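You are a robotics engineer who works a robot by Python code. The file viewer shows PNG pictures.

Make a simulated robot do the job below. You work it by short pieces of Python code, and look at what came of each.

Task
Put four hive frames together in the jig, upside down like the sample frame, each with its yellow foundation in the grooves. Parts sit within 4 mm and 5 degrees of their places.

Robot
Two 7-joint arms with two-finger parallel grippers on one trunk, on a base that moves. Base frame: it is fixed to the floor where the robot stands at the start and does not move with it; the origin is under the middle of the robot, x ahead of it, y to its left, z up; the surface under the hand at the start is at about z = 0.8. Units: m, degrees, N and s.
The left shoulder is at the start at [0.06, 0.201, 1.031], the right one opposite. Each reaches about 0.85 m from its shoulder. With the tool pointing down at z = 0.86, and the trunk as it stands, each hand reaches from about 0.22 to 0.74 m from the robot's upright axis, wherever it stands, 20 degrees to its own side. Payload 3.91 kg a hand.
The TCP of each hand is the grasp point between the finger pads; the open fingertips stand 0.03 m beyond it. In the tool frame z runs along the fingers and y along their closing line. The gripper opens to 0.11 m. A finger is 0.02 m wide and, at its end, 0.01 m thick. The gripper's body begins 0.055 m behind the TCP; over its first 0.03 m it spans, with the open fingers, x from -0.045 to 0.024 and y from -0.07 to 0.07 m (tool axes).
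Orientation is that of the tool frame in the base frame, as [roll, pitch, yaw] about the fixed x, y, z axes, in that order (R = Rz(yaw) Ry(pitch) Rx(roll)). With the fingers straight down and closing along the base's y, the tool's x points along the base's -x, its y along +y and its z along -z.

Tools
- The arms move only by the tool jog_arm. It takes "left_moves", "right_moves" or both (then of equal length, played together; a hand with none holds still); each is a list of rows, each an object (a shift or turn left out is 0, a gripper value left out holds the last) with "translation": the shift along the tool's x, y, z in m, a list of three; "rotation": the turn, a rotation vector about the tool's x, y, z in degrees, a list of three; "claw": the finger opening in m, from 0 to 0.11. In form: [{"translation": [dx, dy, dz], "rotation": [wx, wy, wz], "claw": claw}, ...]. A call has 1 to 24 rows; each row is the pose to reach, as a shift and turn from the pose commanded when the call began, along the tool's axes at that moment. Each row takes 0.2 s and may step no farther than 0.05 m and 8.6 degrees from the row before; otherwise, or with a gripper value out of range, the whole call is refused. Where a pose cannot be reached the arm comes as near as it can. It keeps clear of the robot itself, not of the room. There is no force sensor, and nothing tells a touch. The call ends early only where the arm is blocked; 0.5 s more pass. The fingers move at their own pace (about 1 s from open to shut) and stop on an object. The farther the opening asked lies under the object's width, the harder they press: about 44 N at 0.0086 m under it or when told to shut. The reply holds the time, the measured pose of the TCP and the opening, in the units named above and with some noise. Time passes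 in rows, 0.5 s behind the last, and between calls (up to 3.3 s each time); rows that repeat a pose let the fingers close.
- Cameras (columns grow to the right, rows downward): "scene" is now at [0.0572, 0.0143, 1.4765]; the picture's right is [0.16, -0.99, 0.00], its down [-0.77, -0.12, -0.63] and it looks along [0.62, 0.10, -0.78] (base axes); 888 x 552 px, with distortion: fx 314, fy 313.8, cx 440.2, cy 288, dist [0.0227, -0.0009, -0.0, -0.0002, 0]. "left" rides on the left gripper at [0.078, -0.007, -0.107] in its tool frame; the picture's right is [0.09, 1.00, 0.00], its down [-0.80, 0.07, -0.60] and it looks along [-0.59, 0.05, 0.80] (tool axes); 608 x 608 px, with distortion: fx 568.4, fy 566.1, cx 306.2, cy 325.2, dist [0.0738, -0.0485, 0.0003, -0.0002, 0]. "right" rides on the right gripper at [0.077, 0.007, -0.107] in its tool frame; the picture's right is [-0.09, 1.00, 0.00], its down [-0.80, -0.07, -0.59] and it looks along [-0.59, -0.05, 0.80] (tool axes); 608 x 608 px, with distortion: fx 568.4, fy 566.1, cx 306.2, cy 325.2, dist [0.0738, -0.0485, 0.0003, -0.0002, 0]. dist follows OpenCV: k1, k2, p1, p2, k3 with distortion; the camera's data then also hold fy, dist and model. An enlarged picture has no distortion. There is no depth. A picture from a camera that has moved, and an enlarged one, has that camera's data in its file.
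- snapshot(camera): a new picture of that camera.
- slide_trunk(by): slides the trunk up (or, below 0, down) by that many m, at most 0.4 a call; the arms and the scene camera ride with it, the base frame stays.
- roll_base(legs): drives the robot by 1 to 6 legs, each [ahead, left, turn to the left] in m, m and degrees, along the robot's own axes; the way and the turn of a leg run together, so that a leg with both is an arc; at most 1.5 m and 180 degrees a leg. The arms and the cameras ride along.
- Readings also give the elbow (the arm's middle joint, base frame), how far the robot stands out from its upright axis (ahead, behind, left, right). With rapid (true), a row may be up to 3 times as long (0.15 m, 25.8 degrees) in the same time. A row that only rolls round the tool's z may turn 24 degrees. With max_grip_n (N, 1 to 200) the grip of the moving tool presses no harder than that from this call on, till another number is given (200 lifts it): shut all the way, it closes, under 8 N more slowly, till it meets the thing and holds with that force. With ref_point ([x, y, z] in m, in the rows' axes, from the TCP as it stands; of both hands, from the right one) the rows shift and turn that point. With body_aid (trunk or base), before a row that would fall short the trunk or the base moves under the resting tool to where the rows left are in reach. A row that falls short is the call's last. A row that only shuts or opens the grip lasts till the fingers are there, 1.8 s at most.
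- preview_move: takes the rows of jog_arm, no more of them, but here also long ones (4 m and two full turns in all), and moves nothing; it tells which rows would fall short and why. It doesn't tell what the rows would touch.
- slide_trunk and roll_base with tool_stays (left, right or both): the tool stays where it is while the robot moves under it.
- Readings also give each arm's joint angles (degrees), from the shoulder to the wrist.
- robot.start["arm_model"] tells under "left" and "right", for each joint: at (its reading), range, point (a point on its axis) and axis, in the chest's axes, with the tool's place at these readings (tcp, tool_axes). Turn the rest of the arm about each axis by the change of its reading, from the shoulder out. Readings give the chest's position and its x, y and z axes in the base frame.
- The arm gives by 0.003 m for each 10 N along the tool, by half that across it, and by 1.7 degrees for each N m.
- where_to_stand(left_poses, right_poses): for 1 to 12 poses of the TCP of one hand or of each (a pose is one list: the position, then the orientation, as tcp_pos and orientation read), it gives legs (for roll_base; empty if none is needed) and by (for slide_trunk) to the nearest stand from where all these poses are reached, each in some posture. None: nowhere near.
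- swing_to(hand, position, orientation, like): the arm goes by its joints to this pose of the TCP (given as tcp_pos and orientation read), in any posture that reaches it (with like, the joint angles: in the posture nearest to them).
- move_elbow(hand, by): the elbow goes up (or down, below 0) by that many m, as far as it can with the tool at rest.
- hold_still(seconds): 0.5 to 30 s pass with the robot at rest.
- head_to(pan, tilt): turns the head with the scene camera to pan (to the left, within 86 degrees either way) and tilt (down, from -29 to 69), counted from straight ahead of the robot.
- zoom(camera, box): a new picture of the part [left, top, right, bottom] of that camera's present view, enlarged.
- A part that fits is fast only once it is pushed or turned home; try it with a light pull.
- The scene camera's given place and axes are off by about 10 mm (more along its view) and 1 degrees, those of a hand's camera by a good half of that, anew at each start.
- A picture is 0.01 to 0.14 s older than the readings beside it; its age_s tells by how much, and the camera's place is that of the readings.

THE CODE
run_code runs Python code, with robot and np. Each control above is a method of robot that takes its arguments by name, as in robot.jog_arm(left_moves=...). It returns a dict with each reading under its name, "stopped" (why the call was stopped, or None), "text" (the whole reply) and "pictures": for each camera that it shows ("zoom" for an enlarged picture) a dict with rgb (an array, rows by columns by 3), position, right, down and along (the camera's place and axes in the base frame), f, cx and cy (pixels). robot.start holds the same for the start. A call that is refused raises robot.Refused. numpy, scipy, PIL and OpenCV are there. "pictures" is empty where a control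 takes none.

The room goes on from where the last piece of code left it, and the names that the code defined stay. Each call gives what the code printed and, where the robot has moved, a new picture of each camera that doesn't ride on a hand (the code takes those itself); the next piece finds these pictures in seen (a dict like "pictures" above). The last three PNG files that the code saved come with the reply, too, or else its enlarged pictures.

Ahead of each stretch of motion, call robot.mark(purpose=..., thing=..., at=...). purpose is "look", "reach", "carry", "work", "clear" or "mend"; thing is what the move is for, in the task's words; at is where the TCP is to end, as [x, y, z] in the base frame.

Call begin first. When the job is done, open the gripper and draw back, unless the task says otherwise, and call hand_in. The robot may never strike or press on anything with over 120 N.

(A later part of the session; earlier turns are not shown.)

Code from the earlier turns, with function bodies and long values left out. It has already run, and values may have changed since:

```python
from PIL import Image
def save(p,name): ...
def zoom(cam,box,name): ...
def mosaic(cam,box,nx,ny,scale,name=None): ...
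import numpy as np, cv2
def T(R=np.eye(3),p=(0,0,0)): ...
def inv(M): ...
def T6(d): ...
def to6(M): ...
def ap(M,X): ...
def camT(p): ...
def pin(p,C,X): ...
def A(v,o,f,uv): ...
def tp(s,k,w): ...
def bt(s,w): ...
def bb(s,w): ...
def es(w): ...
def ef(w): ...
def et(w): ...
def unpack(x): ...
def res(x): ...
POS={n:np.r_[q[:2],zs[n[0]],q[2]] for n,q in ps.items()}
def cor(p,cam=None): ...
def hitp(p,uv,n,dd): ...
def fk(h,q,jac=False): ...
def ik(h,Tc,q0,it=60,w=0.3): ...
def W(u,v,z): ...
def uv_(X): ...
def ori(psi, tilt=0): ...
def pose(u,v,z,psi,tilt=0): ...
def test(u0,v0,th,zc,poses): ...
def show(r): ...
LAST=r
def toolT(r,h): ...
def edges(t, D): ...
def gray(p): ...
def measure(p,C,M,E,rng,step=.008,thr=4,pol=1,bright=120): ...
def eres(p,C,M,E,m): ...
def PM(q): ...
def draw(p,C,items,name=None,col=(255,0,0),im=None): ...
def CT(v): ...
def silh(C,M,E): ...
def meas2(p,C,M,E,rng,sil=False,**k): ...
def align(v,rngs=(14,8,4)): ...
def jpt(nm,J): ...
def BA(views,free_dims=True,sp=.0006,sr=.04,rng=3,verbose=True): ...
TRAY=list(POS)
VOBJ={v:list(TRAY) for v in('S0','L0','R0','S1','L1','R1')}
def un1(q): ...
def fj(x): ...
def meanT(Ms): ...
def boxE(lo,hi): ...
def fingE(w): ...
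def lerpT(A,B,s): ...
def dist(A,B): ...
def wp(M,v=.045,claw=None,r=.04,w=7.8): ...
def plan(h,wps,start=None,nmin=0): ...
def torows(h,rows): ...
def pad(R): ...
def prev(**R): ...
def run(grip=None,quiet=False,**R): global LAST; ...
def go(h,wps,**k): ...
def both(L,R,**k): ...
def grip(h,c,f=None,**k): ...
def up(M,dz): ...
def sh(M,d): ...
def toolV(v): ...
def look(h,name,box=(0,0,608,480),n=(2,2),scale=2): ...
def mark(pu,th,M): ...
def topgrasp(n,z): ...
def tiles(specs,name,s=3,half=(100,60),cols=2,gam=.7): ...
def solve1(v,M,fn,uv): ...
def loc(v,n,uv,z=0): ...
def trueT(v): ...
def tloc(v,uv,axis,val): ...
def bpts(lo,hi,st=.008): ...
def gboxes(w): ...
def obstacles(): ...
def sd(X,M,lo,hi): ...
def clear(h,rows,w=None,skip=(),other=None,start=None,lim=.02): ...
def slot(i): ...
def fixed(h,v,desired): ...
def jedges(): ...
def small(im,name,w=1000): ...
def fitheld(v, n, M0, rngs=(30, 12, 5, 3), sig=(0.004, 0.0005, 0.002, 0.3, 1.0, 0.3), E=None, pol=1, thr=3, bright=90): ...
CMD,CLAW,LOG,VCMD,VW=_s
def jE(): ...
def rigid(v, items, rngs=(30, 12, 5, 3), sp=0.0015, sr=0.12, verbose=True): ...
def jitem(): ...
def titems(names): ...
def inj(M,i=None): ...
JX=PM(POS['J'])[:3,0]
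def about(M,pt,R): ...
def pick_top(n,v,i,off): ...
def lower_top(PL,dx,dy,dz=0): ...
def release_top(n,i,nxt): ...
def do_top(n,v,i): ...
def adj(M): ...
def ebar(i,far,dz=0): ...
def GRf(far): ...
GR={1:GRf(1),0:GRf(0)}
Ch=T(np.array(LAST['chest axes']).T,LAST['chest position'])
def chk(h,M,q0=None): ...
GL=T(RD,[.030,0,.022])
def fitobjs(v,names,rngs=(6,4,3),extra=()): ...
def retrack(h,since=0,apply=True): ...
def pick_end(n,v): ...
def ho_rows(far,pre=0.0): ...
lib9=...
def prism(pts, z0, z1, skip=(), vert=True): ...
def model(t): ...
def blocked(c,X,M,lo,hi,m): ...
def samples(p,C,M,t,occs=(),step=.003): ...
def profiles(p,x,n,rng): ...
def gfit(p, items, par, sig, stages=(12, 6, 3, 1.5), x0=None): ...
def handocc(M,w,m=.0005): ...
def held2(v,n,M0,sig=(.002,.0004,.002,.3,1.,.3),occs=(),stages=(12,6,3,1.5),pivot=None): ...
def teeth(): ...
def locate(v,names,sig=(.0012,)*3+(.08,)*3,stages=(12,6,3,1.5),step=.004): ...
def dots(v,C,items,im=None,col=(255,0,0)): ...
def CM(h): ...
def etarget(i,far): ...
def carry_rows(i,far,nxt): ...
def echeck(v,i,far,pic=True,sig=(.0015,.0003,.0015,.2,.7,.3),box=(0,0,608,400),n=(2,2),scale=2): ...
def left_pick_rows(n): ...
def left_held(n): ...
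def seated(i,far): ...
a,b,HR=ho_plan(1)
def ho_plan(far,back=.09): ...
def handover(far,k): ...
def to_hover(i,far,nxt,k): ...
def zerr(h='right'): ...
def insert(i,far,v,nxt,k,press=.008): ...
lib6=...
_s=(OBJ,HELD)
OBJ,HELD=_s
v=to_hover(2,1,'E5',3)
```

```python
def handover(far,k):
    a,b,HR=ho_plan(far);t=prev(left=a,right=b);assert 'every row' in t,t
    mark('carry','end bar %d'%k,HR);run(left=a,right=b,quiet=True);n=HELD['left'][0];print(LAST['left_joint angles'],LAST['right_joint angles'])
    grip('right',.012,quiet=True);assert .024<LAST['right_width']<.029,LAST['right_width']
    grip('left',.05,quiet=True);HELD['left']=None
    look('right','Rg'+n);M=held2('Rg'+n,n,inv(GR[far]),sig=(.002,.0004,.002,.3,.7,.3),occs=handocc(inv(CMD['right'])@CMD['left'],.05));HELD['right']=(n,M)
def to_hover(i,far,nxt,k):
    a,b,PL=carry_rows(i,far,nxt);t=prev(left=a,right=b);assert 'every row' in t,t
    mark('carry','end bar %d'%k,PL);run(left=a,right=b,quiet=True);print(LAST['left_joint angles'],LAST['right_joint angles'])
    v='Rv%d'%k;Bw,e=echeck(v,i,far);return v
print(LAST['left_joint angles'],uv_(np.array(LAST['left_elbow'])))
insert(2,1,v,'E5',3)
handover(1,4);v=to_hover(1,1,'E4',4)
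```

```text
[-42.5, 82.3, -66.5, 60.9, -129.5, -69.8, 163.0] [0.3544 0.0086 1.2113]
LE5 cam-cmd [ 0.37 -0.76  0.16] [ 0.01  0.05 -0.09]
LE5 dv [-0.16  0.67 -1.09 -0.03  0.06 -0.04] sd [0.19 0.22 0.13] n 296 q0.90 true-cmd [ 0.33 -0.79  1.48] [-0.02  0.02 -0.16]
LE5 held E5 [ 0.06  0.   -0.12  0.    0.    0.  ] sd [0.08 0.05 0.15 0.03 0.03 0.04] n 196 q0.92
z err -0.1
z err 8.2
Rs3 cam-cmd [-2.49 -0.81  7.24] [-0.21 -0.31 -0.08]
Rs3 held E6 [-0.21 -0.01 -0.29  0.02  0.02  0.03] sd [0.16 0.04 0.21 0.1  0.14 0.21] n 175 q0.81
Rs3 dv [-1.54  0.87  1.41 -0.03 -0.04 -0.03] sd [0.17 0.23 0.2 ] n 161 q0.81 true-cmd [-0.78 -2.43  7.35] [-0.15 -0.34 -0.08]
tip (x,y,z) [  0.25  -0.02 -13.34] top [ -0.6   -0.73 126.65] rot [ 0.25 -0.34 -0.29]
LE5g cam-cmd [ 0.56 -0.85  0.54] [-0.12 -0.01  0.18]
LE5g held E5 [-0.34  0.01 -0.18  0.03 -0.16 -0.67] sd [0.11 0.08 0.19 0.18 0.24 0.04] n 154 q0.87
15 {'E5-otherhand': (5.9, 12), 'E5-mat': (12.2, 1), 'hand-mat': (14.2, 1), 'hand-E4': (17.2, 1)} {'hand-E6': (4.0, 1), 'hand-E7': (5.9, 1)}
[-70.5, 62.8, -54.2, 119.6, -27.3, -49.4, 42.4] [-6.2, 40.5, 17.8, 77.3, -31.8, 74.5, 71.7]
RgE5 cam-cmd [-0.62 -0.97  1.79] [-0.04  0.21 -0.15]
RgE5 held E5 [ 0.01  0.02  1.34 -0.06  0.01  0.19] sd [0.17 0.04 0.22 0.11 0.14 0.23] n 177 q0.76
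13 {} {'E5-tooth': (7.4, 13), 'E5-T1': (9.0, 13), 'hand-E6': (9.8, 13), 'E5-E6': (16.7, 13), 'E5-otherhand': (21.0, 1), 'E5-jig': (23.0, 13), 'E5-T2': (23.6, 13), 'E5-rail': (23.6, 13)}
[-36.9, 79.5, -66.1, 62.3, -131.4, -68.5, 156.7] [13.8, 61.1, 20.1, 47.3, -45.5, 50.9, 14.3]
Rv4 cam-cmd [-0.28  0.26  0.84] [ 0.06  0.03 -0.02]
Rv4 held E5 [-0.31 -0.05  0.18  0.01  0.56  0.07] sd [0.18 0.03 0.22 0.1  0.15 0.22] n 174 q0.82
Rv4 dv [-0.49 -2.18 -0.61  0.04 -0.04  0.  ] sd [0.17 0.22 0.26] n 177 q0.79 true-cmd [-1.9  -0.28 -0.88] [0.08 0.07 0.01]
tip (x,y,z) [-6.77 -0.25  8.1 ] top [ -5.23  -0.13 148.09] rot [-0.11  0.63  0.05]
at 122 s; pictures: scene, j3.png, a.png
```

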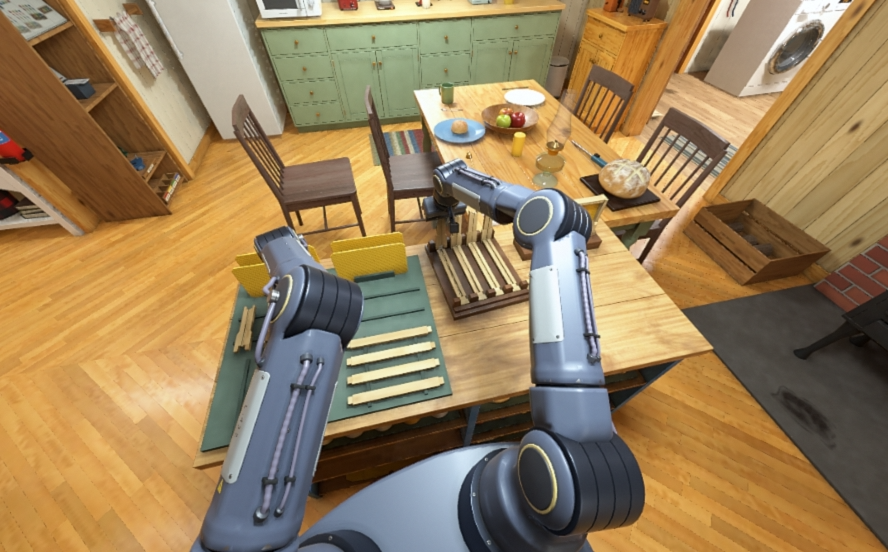

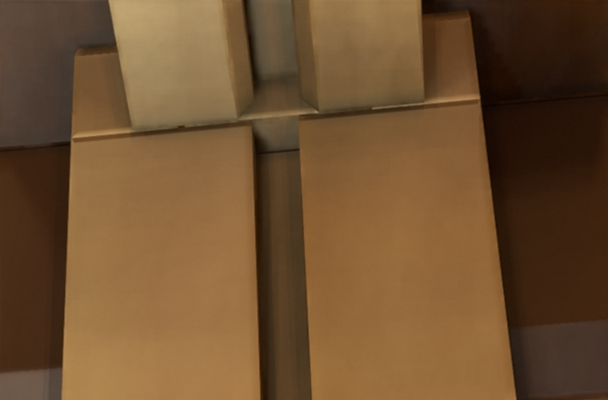

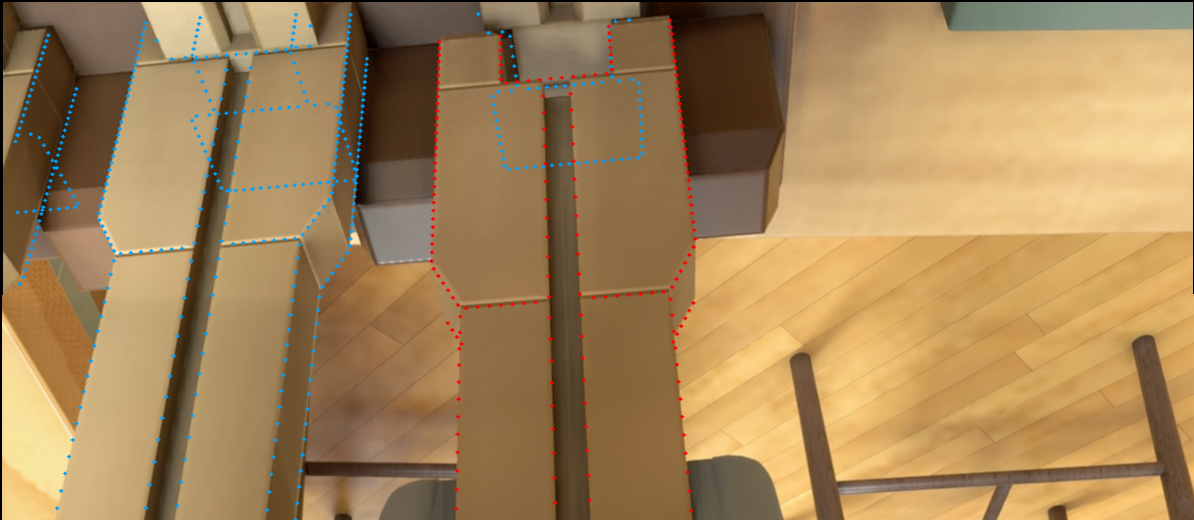

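```python
insert(1,1,v,'E4',4)
a,b,HR=ho_plan(0);print(prev(left=a,right=b))
Ch=T(np.array(LAST['chest axes']).T,LAST['chest position'])
def simq(h,rows,q0=None):
    q=np.array(LAST[h+'_joint angles'] if q0 is None else q0);out=[]
    for M,_ in rows: q,e,m=ik(h,inv(Ch)@M,q,it=12,w=.05);out.append(np.round(q).astype(int).tolist()+[round(e*1000)])
    return out
for q in simq('left',a)[::2]:print(q)
```

```text
LE4 cam-cmd [-0.01 -0.66 -0.16] [-0.09  0.29  0.01]
LE4 dv [-0.76  0.09 -0.09 -0.07  0.    0.02] sd [0.19 0.22 0.13] n 295 q0.89 true-cmd [ 0.2  -1.4   0.06] [-0.11  0.23  0.02]
LE4 held E4 [ 0.03 -0.01 -0.05  0.    0.   -0.02] sd [0.08 0.04 0.15 0.03 0.03 0.04] n 196 q0.93
z err 0.8
z err 8.7
Rs4 cam-cmd [-1.03  0.42 10.77] [-0.2   0.23  0.07]
Rs4 held E5 [ 0.09 -0.02 -0.13  0.06  0.15  0.02] sd [0.17 0.03 0.22 0.11 0.14 0.22] n 173 q0.80
Rs4 dv [-0.21 -0.92 -0.58  0.03 -0.05 -0.03] sd [0.17 0.4  0.33] n 144 q0.77 true-cmd [-2.02  0.11 10.16] [-0.15  0.27  0.07]
tip (x,y,z) [ -0.86   0.77 -10.88] top [ -0.01   0.31 129.12] rot [-0.01  0.35 -0.19]
Traceback (most recent call last):
  File "code58", line 2, in <module>
    insert(1,1,v,'E4',4)
    ~~~~~~^^^^^^^^^^^^^^
  File "code55", line 14, in insert
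    M0=HELD['right'][1];Bw,e=echeck('Rs%d'%k,i,far,pic=False);assert e[0][2]<-12.3 and abs(e[0][0])<1.8 and abs(e[0][1])<1.8
                                                                     ^^^^^^^^^^^^^^^^^^^^^^^^^^^^^^^^^^^^^^^^^^^^^^^^^^^^^^^
AssertionError
at 124 s; pictures: scene, 443_zoom.png, 444_zoom.png, 445_zoom.png
```

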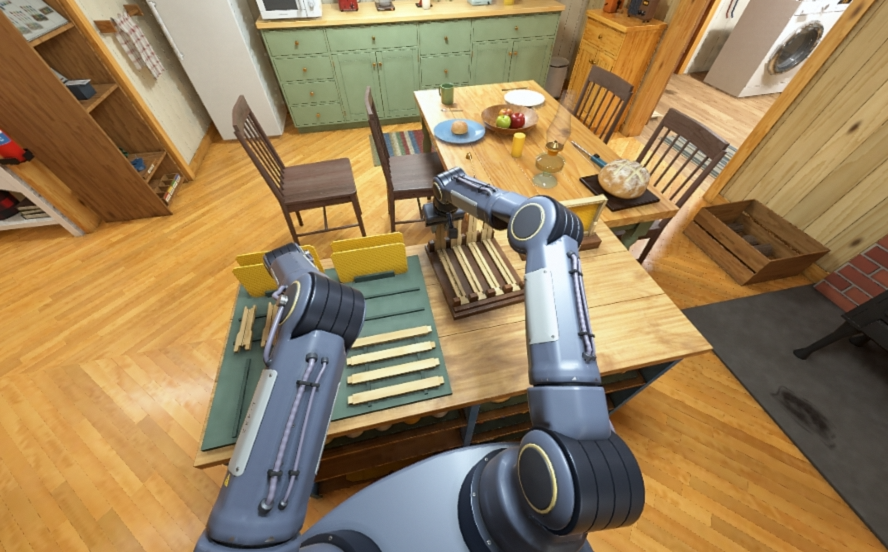

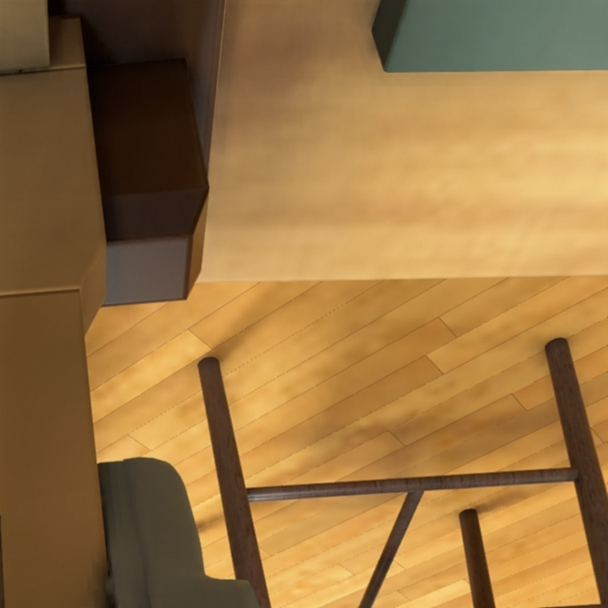

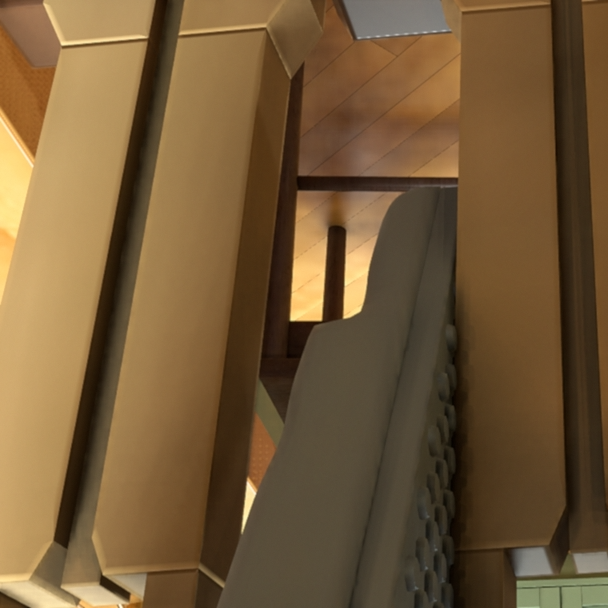

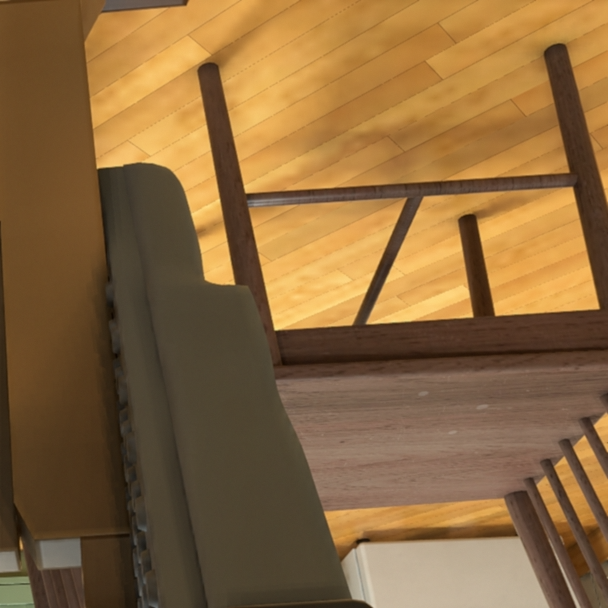

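```python
z=robot.zoom(camera='right',box=[200,0,380,100])['pictures']['zoom'];Image.fromarray(z['rgb'][:400]).save('j4.png')
s1=zoom('scene',[425,205,505,260],'b.png')
vv='Rs4';im=dots(vv,CT(vv),[(OBJ[k],k[0]) for k in OBJ if k[0]=='T' or(k[0]=='E' and k not in TRAY)],col=(0,160,255));im=dots(vv,CT(vv),[(trueT(vv)@HELD['right'][1],'E')],im=im);Image.fromarray(im[:,:800]).save('a.png')
```

```text
at 124 s; pictures: j4.png, b.png, a.png
```

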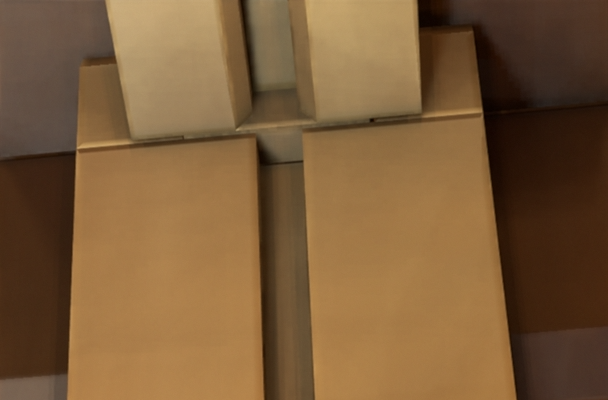

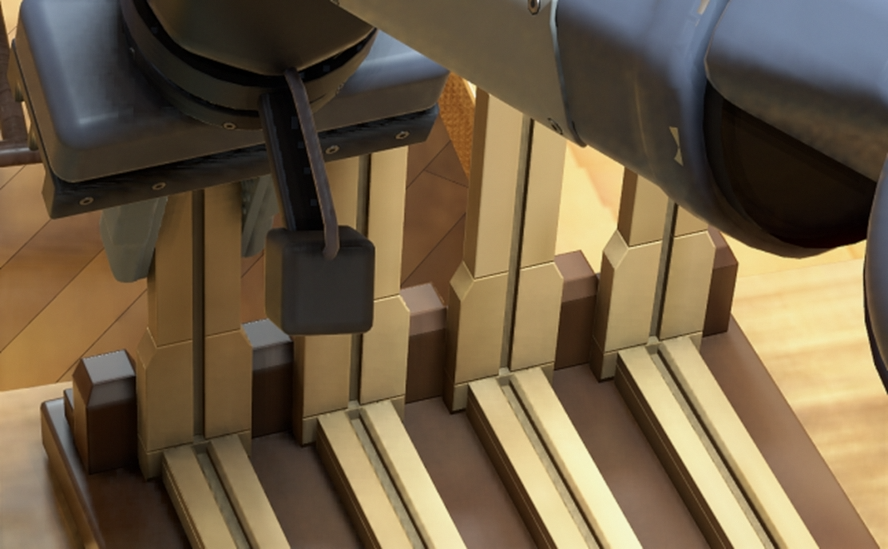

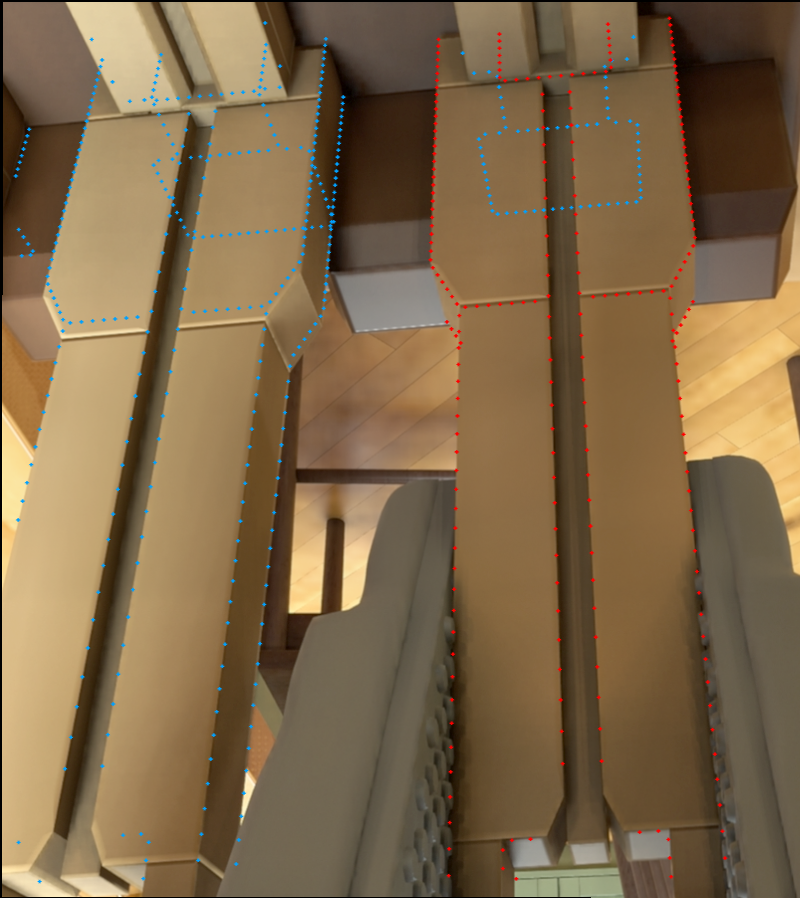

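```python
lib9=lib9.replace("em(rs.randn(len(x))*.7,stages[1+k%2:]) for k in range(14)","em(rs.randn(len(x))*1.2,stages[1+k%2:]) for k in range(60)");open('lib9.py','w').write(lib9);exec(lib9)
locate('Rs4',[k for k in OBJ if k[0]=='T' or(k[0]=='E' and k not in TRAY)])
print(ap(inv(OBJ['T1'])@trueT('Rs4')@HELD['right'][1],[-.014,0,-.005])*1000)
PL=up(CMD['right'],.008);mark('clear','end bar 4',up(PL,.08));run(right=[(up(PL,-.002),None),(up(PL,.0005),None),(up(PL,.0005),.039)],quiet=True);seated(1,1);left_held('E4')
a,b,HR=ho_plan(0);print(prev(left=a,right=b))
Ch=T(np.array(LAST['chest axes']).T,LAST['chest position'])
def simq(h,rows,q0=None):
    q=np.array(LAST[h+'_joint angles'] if q0 is None else q0);out=[]
    for M,_ in rows: q,e,m=ik(h,inv(Ch)@M,q,it=12,w=.05);out.append(np.round(q).astype(int).tolist()+[round(e*1000)])
    return out
for q in simq('left',a)[::2]:print(q)
def blank(): Image.new('RGB',(8,8)).save('a.png')
blank()
```

```text
Rs4 dv [-0.21 -0.91 -0.58  0.03 -0.05 -0.03] sd [0.17 0.4  0.33] n 144 q0.77 true-cmd [-2.01  0.11 10.16] [-0.15  0.27  0.07]
[104.1933   0.7726 -10.8756]
LE4g cam-cmd [ 1.84 -0.6   0.31] [-0.08 -0.05  0.13]
LE4g held E4 [-0.51 -0.    1.3   0.04  0.17 -0.29] sd [0.11 0.08 0.2  0.18 0.25 0.04] n 149 q0.89
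19 {'E4-otherhand': (5.9, 17), 'E4-mat': (11.8, 1), 'hand-mat': (15.1, 1), 'hand-E3': (16.9, 1)} {'hand-E6': (4.0, 1), 'hand-E5': (5.7, 1)}
every row is in reach
[-36, 82, -66, 62, -129, -67, 155, 0]
[-43, 73, -66, 74, -125, -64, 141, 0]
[-46, 66, -62, 85, -117, -56, 122, 0]
[-47, 59, -55, 94, -109, -52, 102, 0]
[-45, 53, -48, 100, -101, -51, 81, 0]
[-42, 50, -42, 104, -95, -54, 63, 0]
[-39, 50, -36, 106, -91, -60, 47, 0]
[-37, 50, -32, 106, -90, -66, 37, 0]
[-37, 50, -32, 106, -90, -65, 37, 0]
[-36, 50, -31, 106, -91, -65, 37, 0]
at 126 s; pictures: scene, a.png
```

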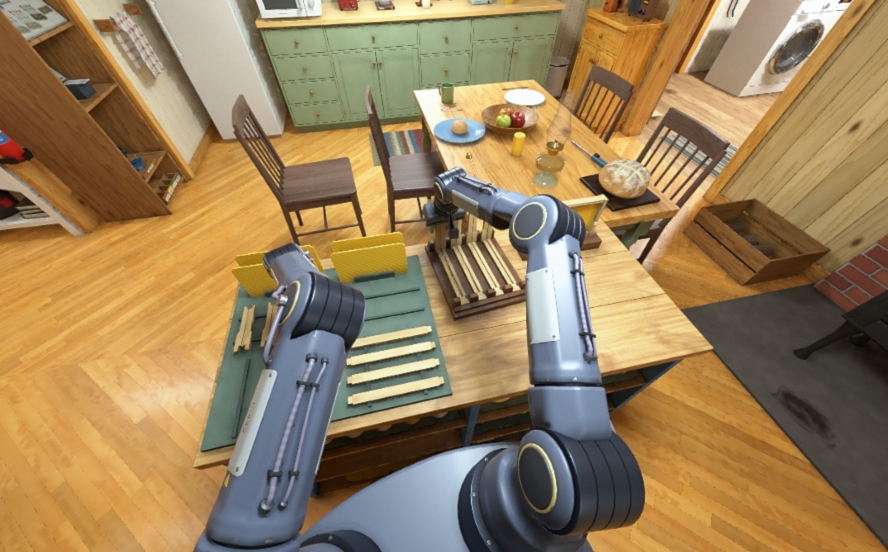

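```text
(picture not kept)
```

```python
lib9=lib9.replace("sig=(.0012,)*3+(.08,)*3","sig=(.0017,)*3+(.08,)*3").replace("sc.sum()/3-","sc.sum()/2-");open('lib9.py','w').write(lib9);exec(lib9)
def carry_rows(i,far,nxt):
    s=1 if far else -1;PL=etarget(i,far)@inv(HELD['right'][1]);H=sh(up(PL,.023),-s*.004*JX)
    Rw=[wp(sh(up(H,.085),-(.03 if far else 0)*JX),r=.05),wp(sh(up(H,.025),-s*.002*JX),v=.03,r=.01),wp(H,v=.02)]
    Lb=CMD['left']@T(p=[0,0,-.05])
    if nxt: HLh=up(PM(POS[nxt])@GL,.045);Lw=[wp(Lb,r=.04,v=.03),wp(up(HLh,.06),r=.05),wp(HLh,v=.03)]
    else: Lw=[wp(Lb,r=.04,v=.03),wp(LPARK)]
    n_=max(len(plan('left',Lw)),len(plan('right',Rw)));a=plan('left',Lw,nmin=n_);b=plan('right',Rw,nmin=n_)
    c1,c2=clear('left',a,other=b,lim=.02),clear('right',b,w=.027,other=a,lim=.018);print(n_,c1,c2)
    assert min([v[0] for v in list(c1.values())+list(c2.values())]+[9])>4
    return a,b,PL
handover(0,5);v=to_hover(4,0,'E3',5)
```

```text
19 {'E4-otherhand': (5.9, 17), 'E4-mat': (11.8, 1), 'hand-mat': (15.1, 1), 'hand-E3': (16.9, 1)} {'hand-E6': (4.0, 1), 'hand-E5': (5.7, 1)}
[-28.4, 46.9, -20.2, 106.8, -95.2, -57.5, 37.1] [39.2, 31.8, 60.5, 100.9, -25.1, 63.3, -61.9]
RgE4 cam-cmd [-0.41  1.01  1.41] [-0.2  -0.04  0.06]
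RgE4 held E4 [ 0.22 -0.32  1.78 -0.17  0.25  0.03] sd [0.17 0.04 0.22 0.03 0.09 0.22] n 136 q0.75
17 {} {'E4-tooth': (6.6, 17), 'E4-T4': (9.0, 17)}
[-29.5, 76.5, -64.5, 60.7, -134.2, -67.9, 151.7] [37.9, 39.9, 26.9, 72.5, -39.0, 68.8, 0.8]
Rv5 cam-cmd [ 1.33 -0.22  0.45] [-0.08  0.09  0.04]
Rv5 held E4 [ 0.51  0.13 -0.28  0.06 -0.25 -0.05] sd [0.18 0.04 0.23 0.04 0.09 0.22] n 136 q0.71
Rv5 dv [-0.87 -1.75  2.12  0.01 -0.04 -0.04] sd [0.32 0.36 0.29] n 143 q0.84 true-cmd [ 1.16 -1.19 -2.32] [-0.03  0.11  0.03]
tip (x,y,z) [ 4.87 -1.21  6.96] top [  4.52  -1.14 146.96] rot [ 0.02  0.15 -0.03]
at 136 s; pictures: scene, a.png
```

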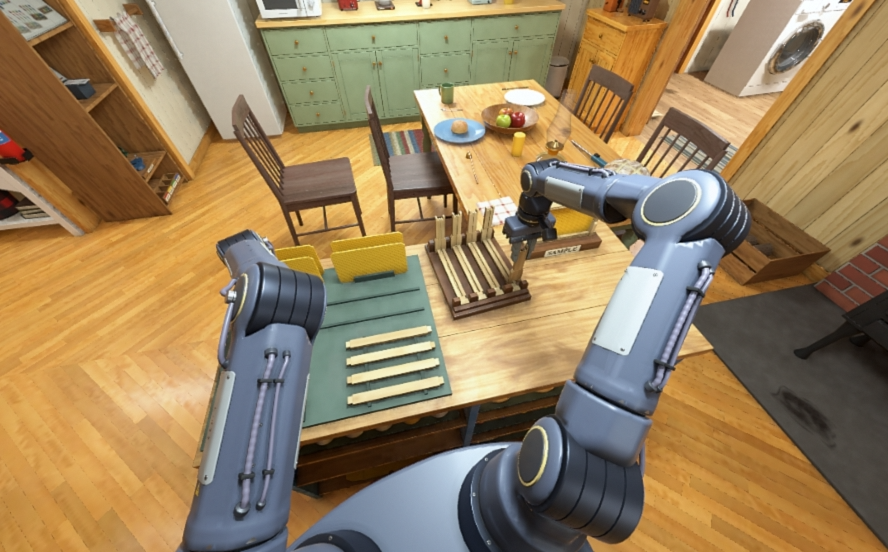

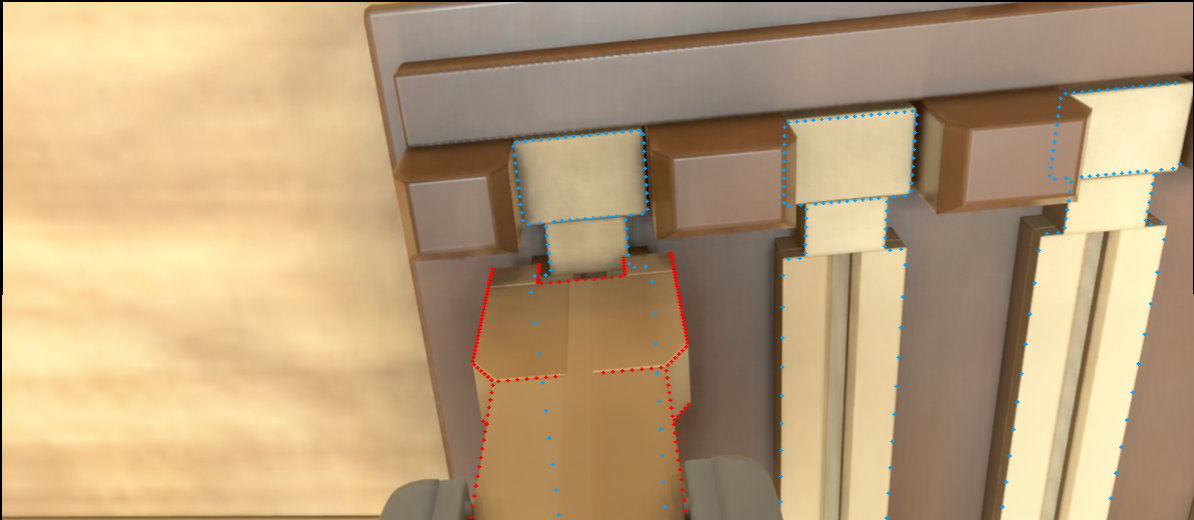

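```python
blank()
insert(4,0,v,'E3',5)
handover(0,6);v=to_hover(3,0,'E2',6)
```

```text
LE3 cam-cmd [ 0.99  0.55 -0.95] [ 0.22  0.03 -0.03]
LE3 dv [-0.53  1.22 -0.73 -0.05  0.01 -0.02] sd [0.19 0.22 0.12] n 296 q0.90 true-cmd [1.67 0.1  0.43] [ 0.22 -0.01 -0.05]
LE3 held E3 [ 0.05  0.   -0.04  0.    0.    0.  ] sd [0.08 0.04 0.15 0.03 0.03 0.04] n 196 q0.92
z err -0.0
z err 7.3
Rs5 cam-cmd [ 0.5  -0.38  6.11] [-0.1  -0.42  0.04]
Rs5 held E4 [-0.16 -0.01  0.19 -0.01  0.1   0.04] sd [0.17 0.04 0.23 0.04 0.09 0.22] n 136 q0.61
Rs5 dv [-0.75 -0.2   0.19 -0.01 -0.05 -0.02] sd [0.3  0.35 0.3 ] n 104 q0.81 true-cmd [ 0.46 -1.23  5.85] [-0.05 -0.42  0.04]
tip (x,y,z) [  0.46   0.06 -14.03] top [ -0.6   -0.01 125.96] rot [-0.04  0.43  0.03]
LE3g cam-cmd [ 0.8  -0.17 -0.63] [-0.03  0.04 -0.06]
LE3g held E3 [-2.03 -0.04 -0.52  0.02 -0.16  0.4 ] sd [0.11 0.08 0.19 0.18 0.24 0.04] n 154 q0.85
19 {'E3-otherhand': (5.9, 17), 'E3-mat': (13.3, 1), 'hand-mat': (14.8, 1), 'hand-E2': (17.9, 1)} {'hand-E4': (4.4, 2)}
[-26.8, 46.0, -17.9, 107.0, -96.3, -55.9, 37.4] [37.9, 29.4, 58.0, 101.7, -22.9, 62.0, -63.3]
RgE3 cam-cmd [-0.67 -0.27 -0.13] [-0.19 -0.06  0.07]
RgE3 held E3 [-1.86 -0.14 -0.3  -0.05  0.39 -0.08] sd [0.17 0.04 0.22 0.04 0.09 0.22] n 136 q0.70
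17 {} {'E3-tooth': (7.7, 17), 'E3-T3': (9.0, 17), 'hand-E4': (11.1, 17), 'E3-otherhand': (14.7, 1), 'E3-E4': (16.9, 17)}
[-22.3, 74.7, -64.2, 57.8, -135.9, -68.7, 146.8] [31.6, 38.1, 23.4, 78.4, -37.6, 65.5, 7.3]
Rv6 cam-cmd [-1.16 -1.13 -0.91] [-0.01  0.19  0.17]
Rv6 held E3 [ 0.58  0.   -0.25 -0.03 -0.26  0.03] sd [0.17 0.03 0.22 0.03 0.09 0.22] n 136 q0.76
Rv6 dv [-0.9  -1.06  0.87 -0.08 -0.09  0.02] sd [0.19 0.17 0.16] n 233 q0.78 true-cmd [-1.36 -2.24 -2.13] [0.06 0.12 0.25]
tip (x,y,z) [ 2.18 -2.17  7.11] top [  1.84  -2.11 147.11] rot [-0.28  0.14 -0.03]
at 151 s; pictures: scene, j5.png, a.png
```

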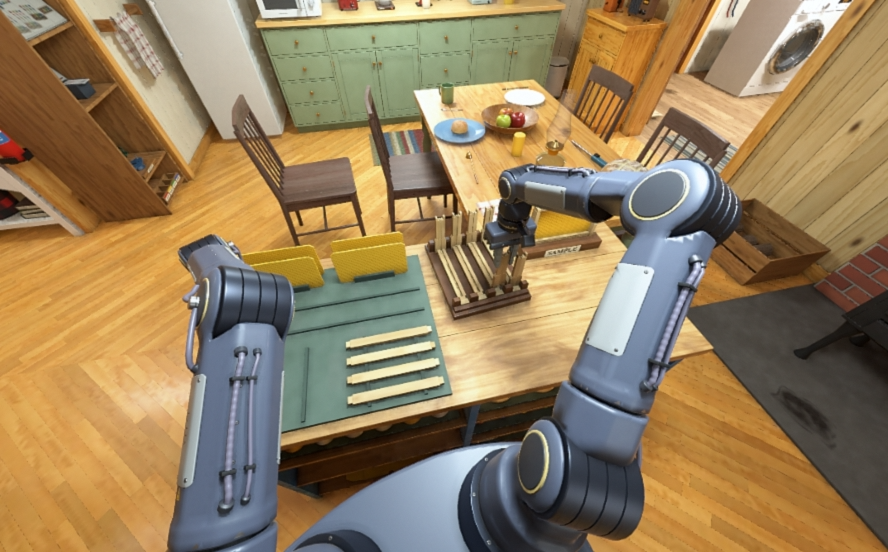

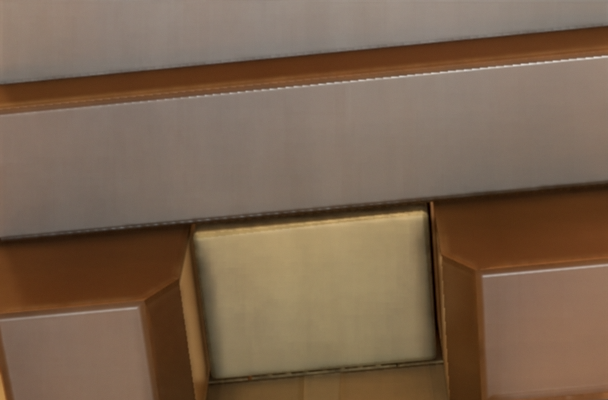

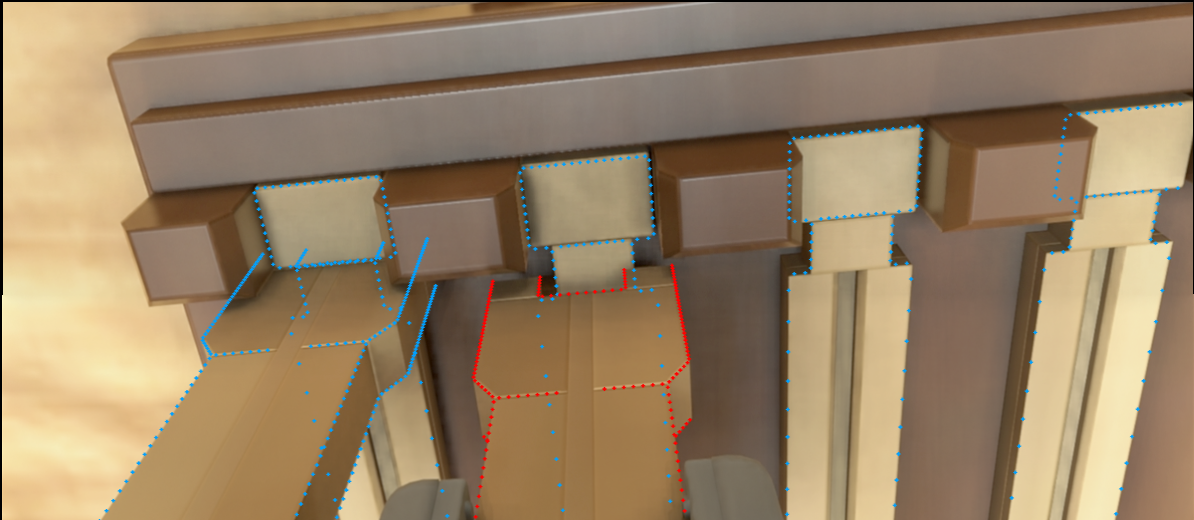

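```python
blank()
insert(3,0,v,'E2',6)
handover(0,7);v=to_hover(2,0,'E1',7)
```

```text
LE2 cam-cmd [-1.24  1.07  0.16] [0.26 0.1  0.15]
LE2 dv [-0.32  0.72 -0.4  -0.01  0.01  0.  ] sd [0.24 0.25 0.14] n 239 q0.93 true-cmd [-0.86  0.82  0.93] [0.25 0.09 0.15]
LE2 held E2 [ 0.08  0.   -0.09  0.    0.   -0.  ] sd [0.08 0.05 0.15 0.03 0.03 0.04] n 196 q0.93
z err -0.3
z err 6.9
Rs6 cam-cmd [-1.1  -0.58  7.9 ] [ 0.04  0.2  -0.03]
Rs6 held E3 [-0.05  0.01  0.02  0.02  0.02  0.02] sd [0.17 0.03 0.22 0.04 0.09 0.22] n 136 q0.64
Rs6 dv [-0.03 -1.29  1.86 -0.06 -0.13  0.03] sd [0.18 0.2  0.15] n 199 q0.76 true-cmd [-0.92 -0.91  5.72] [0.13 0.15 0.08]
tip (x,y,z) [  0.51   1.1  -14.17] top [  0.64   1.34 125.83] rot [ 0.15 -0.05 -0.1 ]
LE2g cam-cmd [1.35 1.49 1.28] [-0.2   0.05 -0.21]
LE2g held E2 [-0.26 -0.02  0.16  0.04 -0.08  0.12] sd [0.11 0.08 0.2  0.18 0.24 0.04] n 149 q0.90
19 {'E2-otherhand': (5.9, 17), 'E2-mat': (12.2, 1), 'hand-mat': (14.4, 1), 'hand-E1': (18.4, 1)} {'hand-E3': (3.6, 1), 'hand-E4': (6.2, 1)}
[-23.4, 45.7, -13.5, 106.8, -98.5, -53.4, 37.8] [35.4, 28.2, 53.6, 101.8, -20.2, 60.9, -65.7]
RgE2 cam-cmd [-1.63 -0.44 -0.53] [0.2  0.01 0.08]
RgE2 held E2 [-1.61 -0.15 -0.34 -0.28  0.23  0.07] sd [0.17 0.04 0.22 0.04 0.09 0.22] n 136 q0.70
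17 {} {'E2-tooth': (7.1, 17), 'E2-T2': (9.0, 17), 'hand-E3': (11.1, 17), 'E2-otherhand': (14.5, 1), 'E2-E3': (16.8, 15)}
[-14.1, 73.4, -62.7, 52.6, -138.2, -69.7, 143.8] [23.7, 37.9, 19.6, 81.5, -36.1, 63.9, 13.1]
Rv7 cam-cmd [-0.1  -1.15  0.98] [-0.07  0.23  0.3 ]
Rv7 held E2 [ 0.33 -0.03  0.06 -0.03 -0.2   0.19] sd [0.17 0.04 0.22 0.03 0.09 0.22] n 136 q0.70
Rv7 dv [-1.42 -1.42  1.63 -0.09  0.16  0.04] sd [0.15 0.18 0.16] n 217 q0.68 true-cmd [-0.1  -2.2  -1.04] [-0.21  0.12  0.23]
tip (x,y,z) [ 3.55 -1.7   7.91] top [  3.35  -2.29 147.9 ] rot [-0.42  0.08  0.24]
at 163 s; pictures: scene, j6.png, a.png
```

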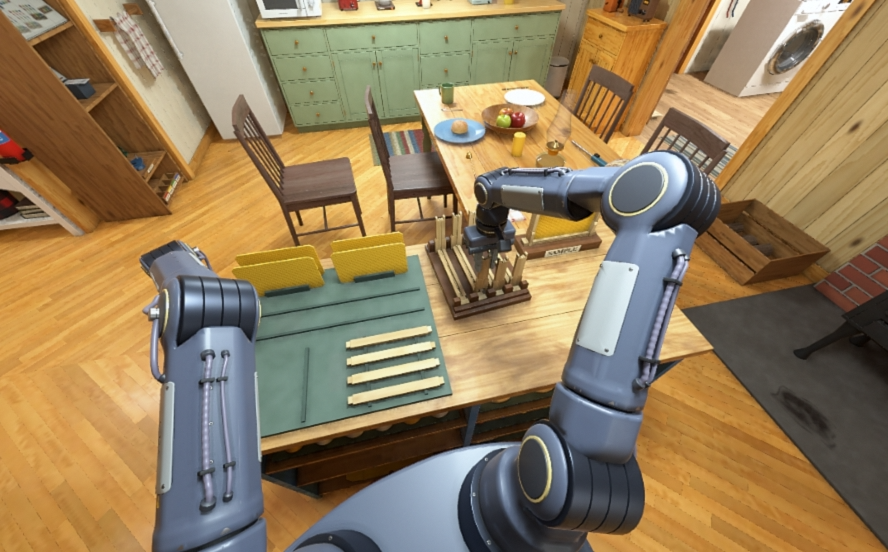

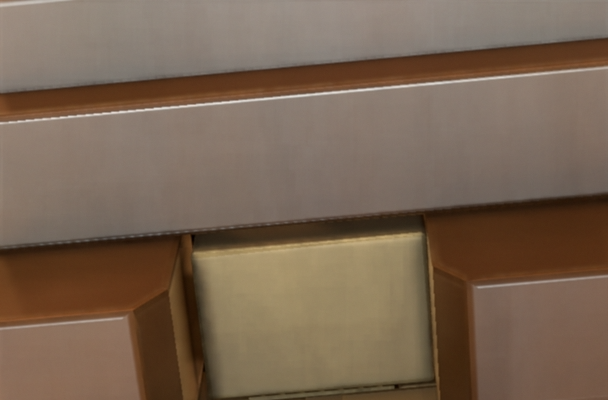

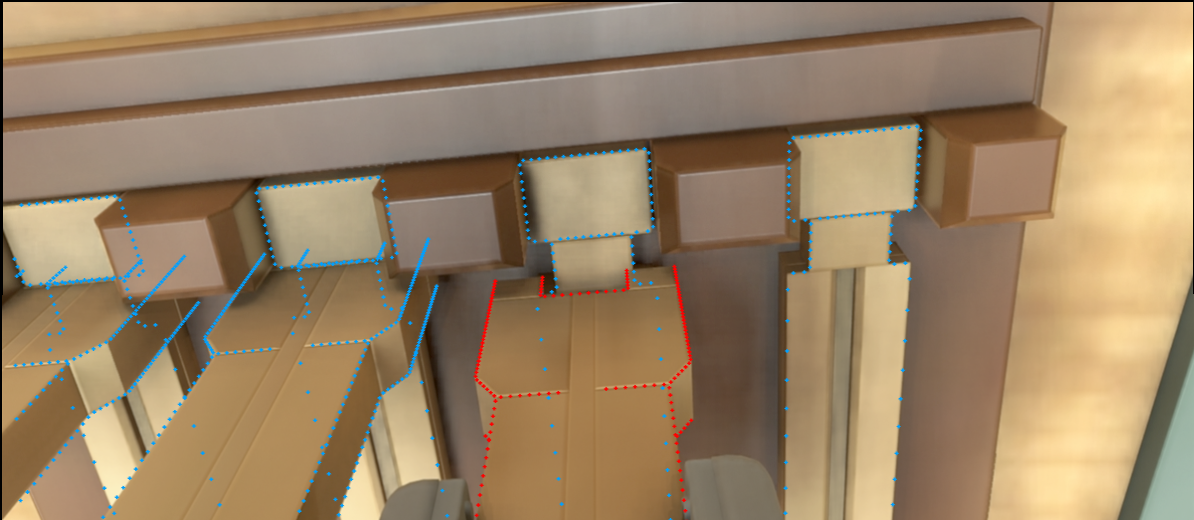

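```python
blank();LPARK=pose(.42,.33,1.08,-10)
insert(2,0,v,'E1',7)
handover(0,8);v=to_hover(1,0,None,8)
```

```text
LE1 cam-cmd [-3.04  1.73 -0.75] [-0.16 -0.15 -0.21]
LE1 dv [-1.22  0.41  0.09 -0.02  0.01 -0.02] sd [0.25 0.29 0.27] n 152 q0.93 true-cmd [-2.52  0.56 -0.56] [-0.16 -0.17 -0.24]
LE1 held E1 [ 0.02  0.01 -0.02  0.    0.    0.01] sd [0.08 0.04 0.15 0.03 0.03 0.04] n 196 q0.93
z err 0.5
z err 8.0
Rs7 cam-cmd [0.14 0.51 7.76] [0.22 0.31 0.13]
Rs7 held E2 [-0.08 -0.02  0.12  0.03  0.05  0.03] sd [0.17 0.04 0.22 0.04 0.09 0.22] n 136 q0.62
Rs7 dv [-2.26 -0.23 -0.14 -0.05  0.05  0.03] sd [0.17 0.21 0.19] n 165 q0.65 true-cmd [-0.04 -1.63  7.82] [0.17 0.26 0.12]
tip (x,y,z) [ -0.16  -0.46 -13.27] top [  0.28   0.55 126.72] rot [ 0.07 -0.18 -0.42]
LE1g cam-cmd [-0.39  2.01  0.23] [0.03 0.21 0.01]
LE1g held E1 [ 0.57 -0.09  1.25 -0.05 -0.18  0.33] sd [0.11 0.08 0.2  0.18 0.24 0.04] n 149 q0.89
19 {'E1-otherhand': (5.9, 17), 'E1-mat': (12.6, 1), 'hand-mat': (15.8, 1)} {'hand-E2': (3.5, 2), 'hand-E3': (6.2, 1)}
[-21.5, 45.3, -11.2, 106.7, -100.0, -51.9, 38.3] [32.4, 26.6, 49.4, 101.5, -17.8, 60.3, -67.8]
RgE1 cam-cmd [0.42 0.1  2.66] [-0.31 -0.05 -0.17]
RgE1 held E1 [-0.71 -0.18  1.98  0.08  0.04 -0.04] sd [0.17 0.04 0.22 0.03 0.09 0.22] n 136 q0.77
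16 {} {'E1-tooth': (7.7, 16), 'E1-T1': (9.0, 16), 'hand-E2': (12.3, 16), 'E1-otherhand': (13.5, 1), 'E1-E2': (16.8, 16)}
[-52.7, 43.9, -92.7, 97.9, -150.6, -72.2, 118.2] [15.9, 38.6, 16.2, 82.7, -34.1, 62.9, 17.9]
Rv8 cam-cmd [-0.26 -1.81  2.7 ] [-0.13 -0.11 -0.09]
Rv8 held E1 [ 0.28  0.01  0.15 -0.04 -0.19 -0.  ] sd [0.17 0.04 0.22 0.03 0.09 0.22] n 136 q0.72
Rv8 dv [ 0.21 -2.04  2.62 -0.03 -0.11  0.02] sd [0.11 0.17 0.2 ] n 215 q0.70 true-cmd [-0.28 -1.84 -0.57] [-0.05 -0.13 -0.01]
tip (x,y,z) [ 3.98 -1.59  8.28] top [  3.22  -1.81 148.28] rot [0.02 0.31 0.09]
at 177 s; pictures: scene, j7.png, a.png
```

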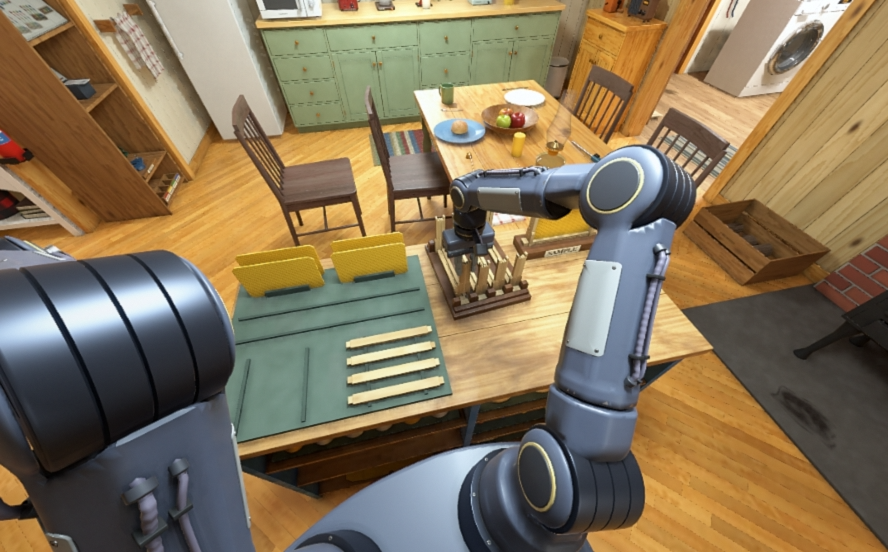

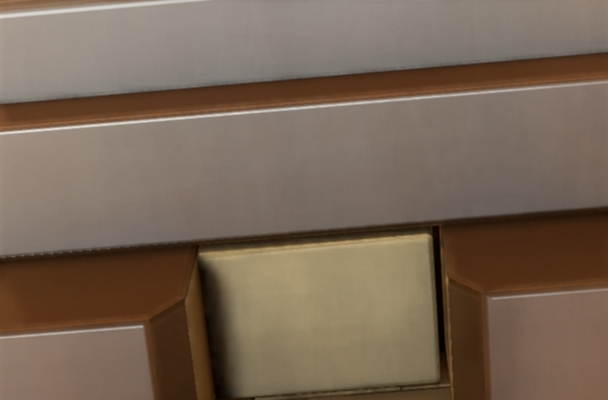

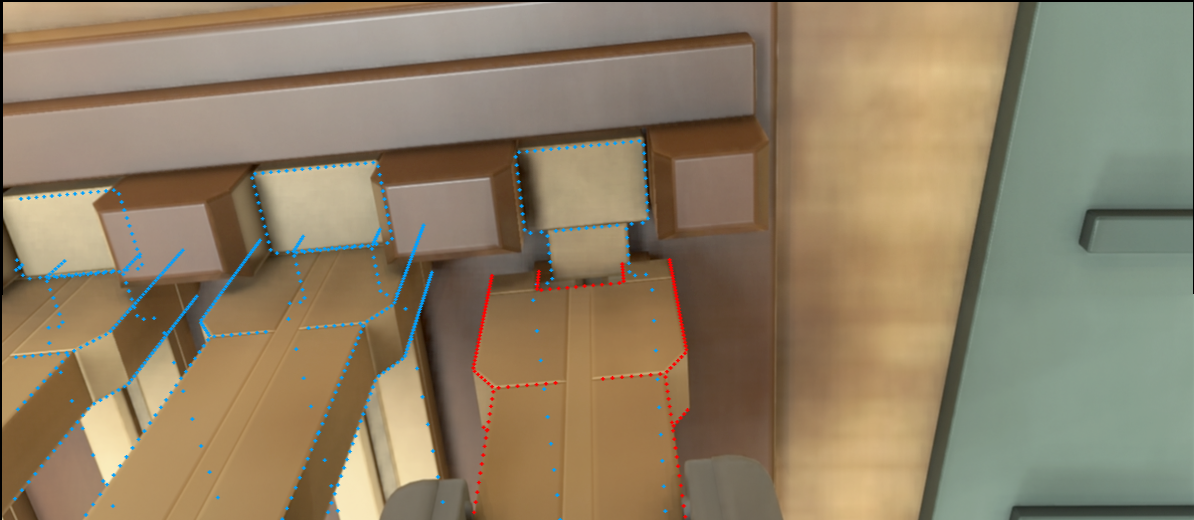

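```python
mS3=mosaic('scene',[222,222,420,305],3,1,6,'S3');VOBJ['S3']=[]
OBJ['T1']=sh(OBJ['T1'],-.0006*JX)
insert(1,0,v,None,8)
save(mS3,'a.png')
```

```text
z err 1.7
z err 9.5
Rs8 cam-cmd [-0.74 -0.06  9.26] [ 0.43 -0.05 -0.05]
Rs8 held E1 [-0.13 -0.02  0.13 -0.04  0.08 -0.05] sd [0.17 0.04 0.23 0.04 0.09 0.22] n 136 q0.65
Rs8 dv [-0.51 -1.14  2.21 -0.02 -0.01  0.01] sd [0.14 0.19 0.23] n 136 q0.69 true-cmd [-0.31 -0.63  6.83] [ 0.44 -0.07 -0.03]
tip (x,y,z) [ -0.15   0.16 -14.72] top [  0.18   1.27 125.28] rot [ 0.07 -0.14 -0.45]
at 181 s; pictures: scene, j8.png, a.png
```

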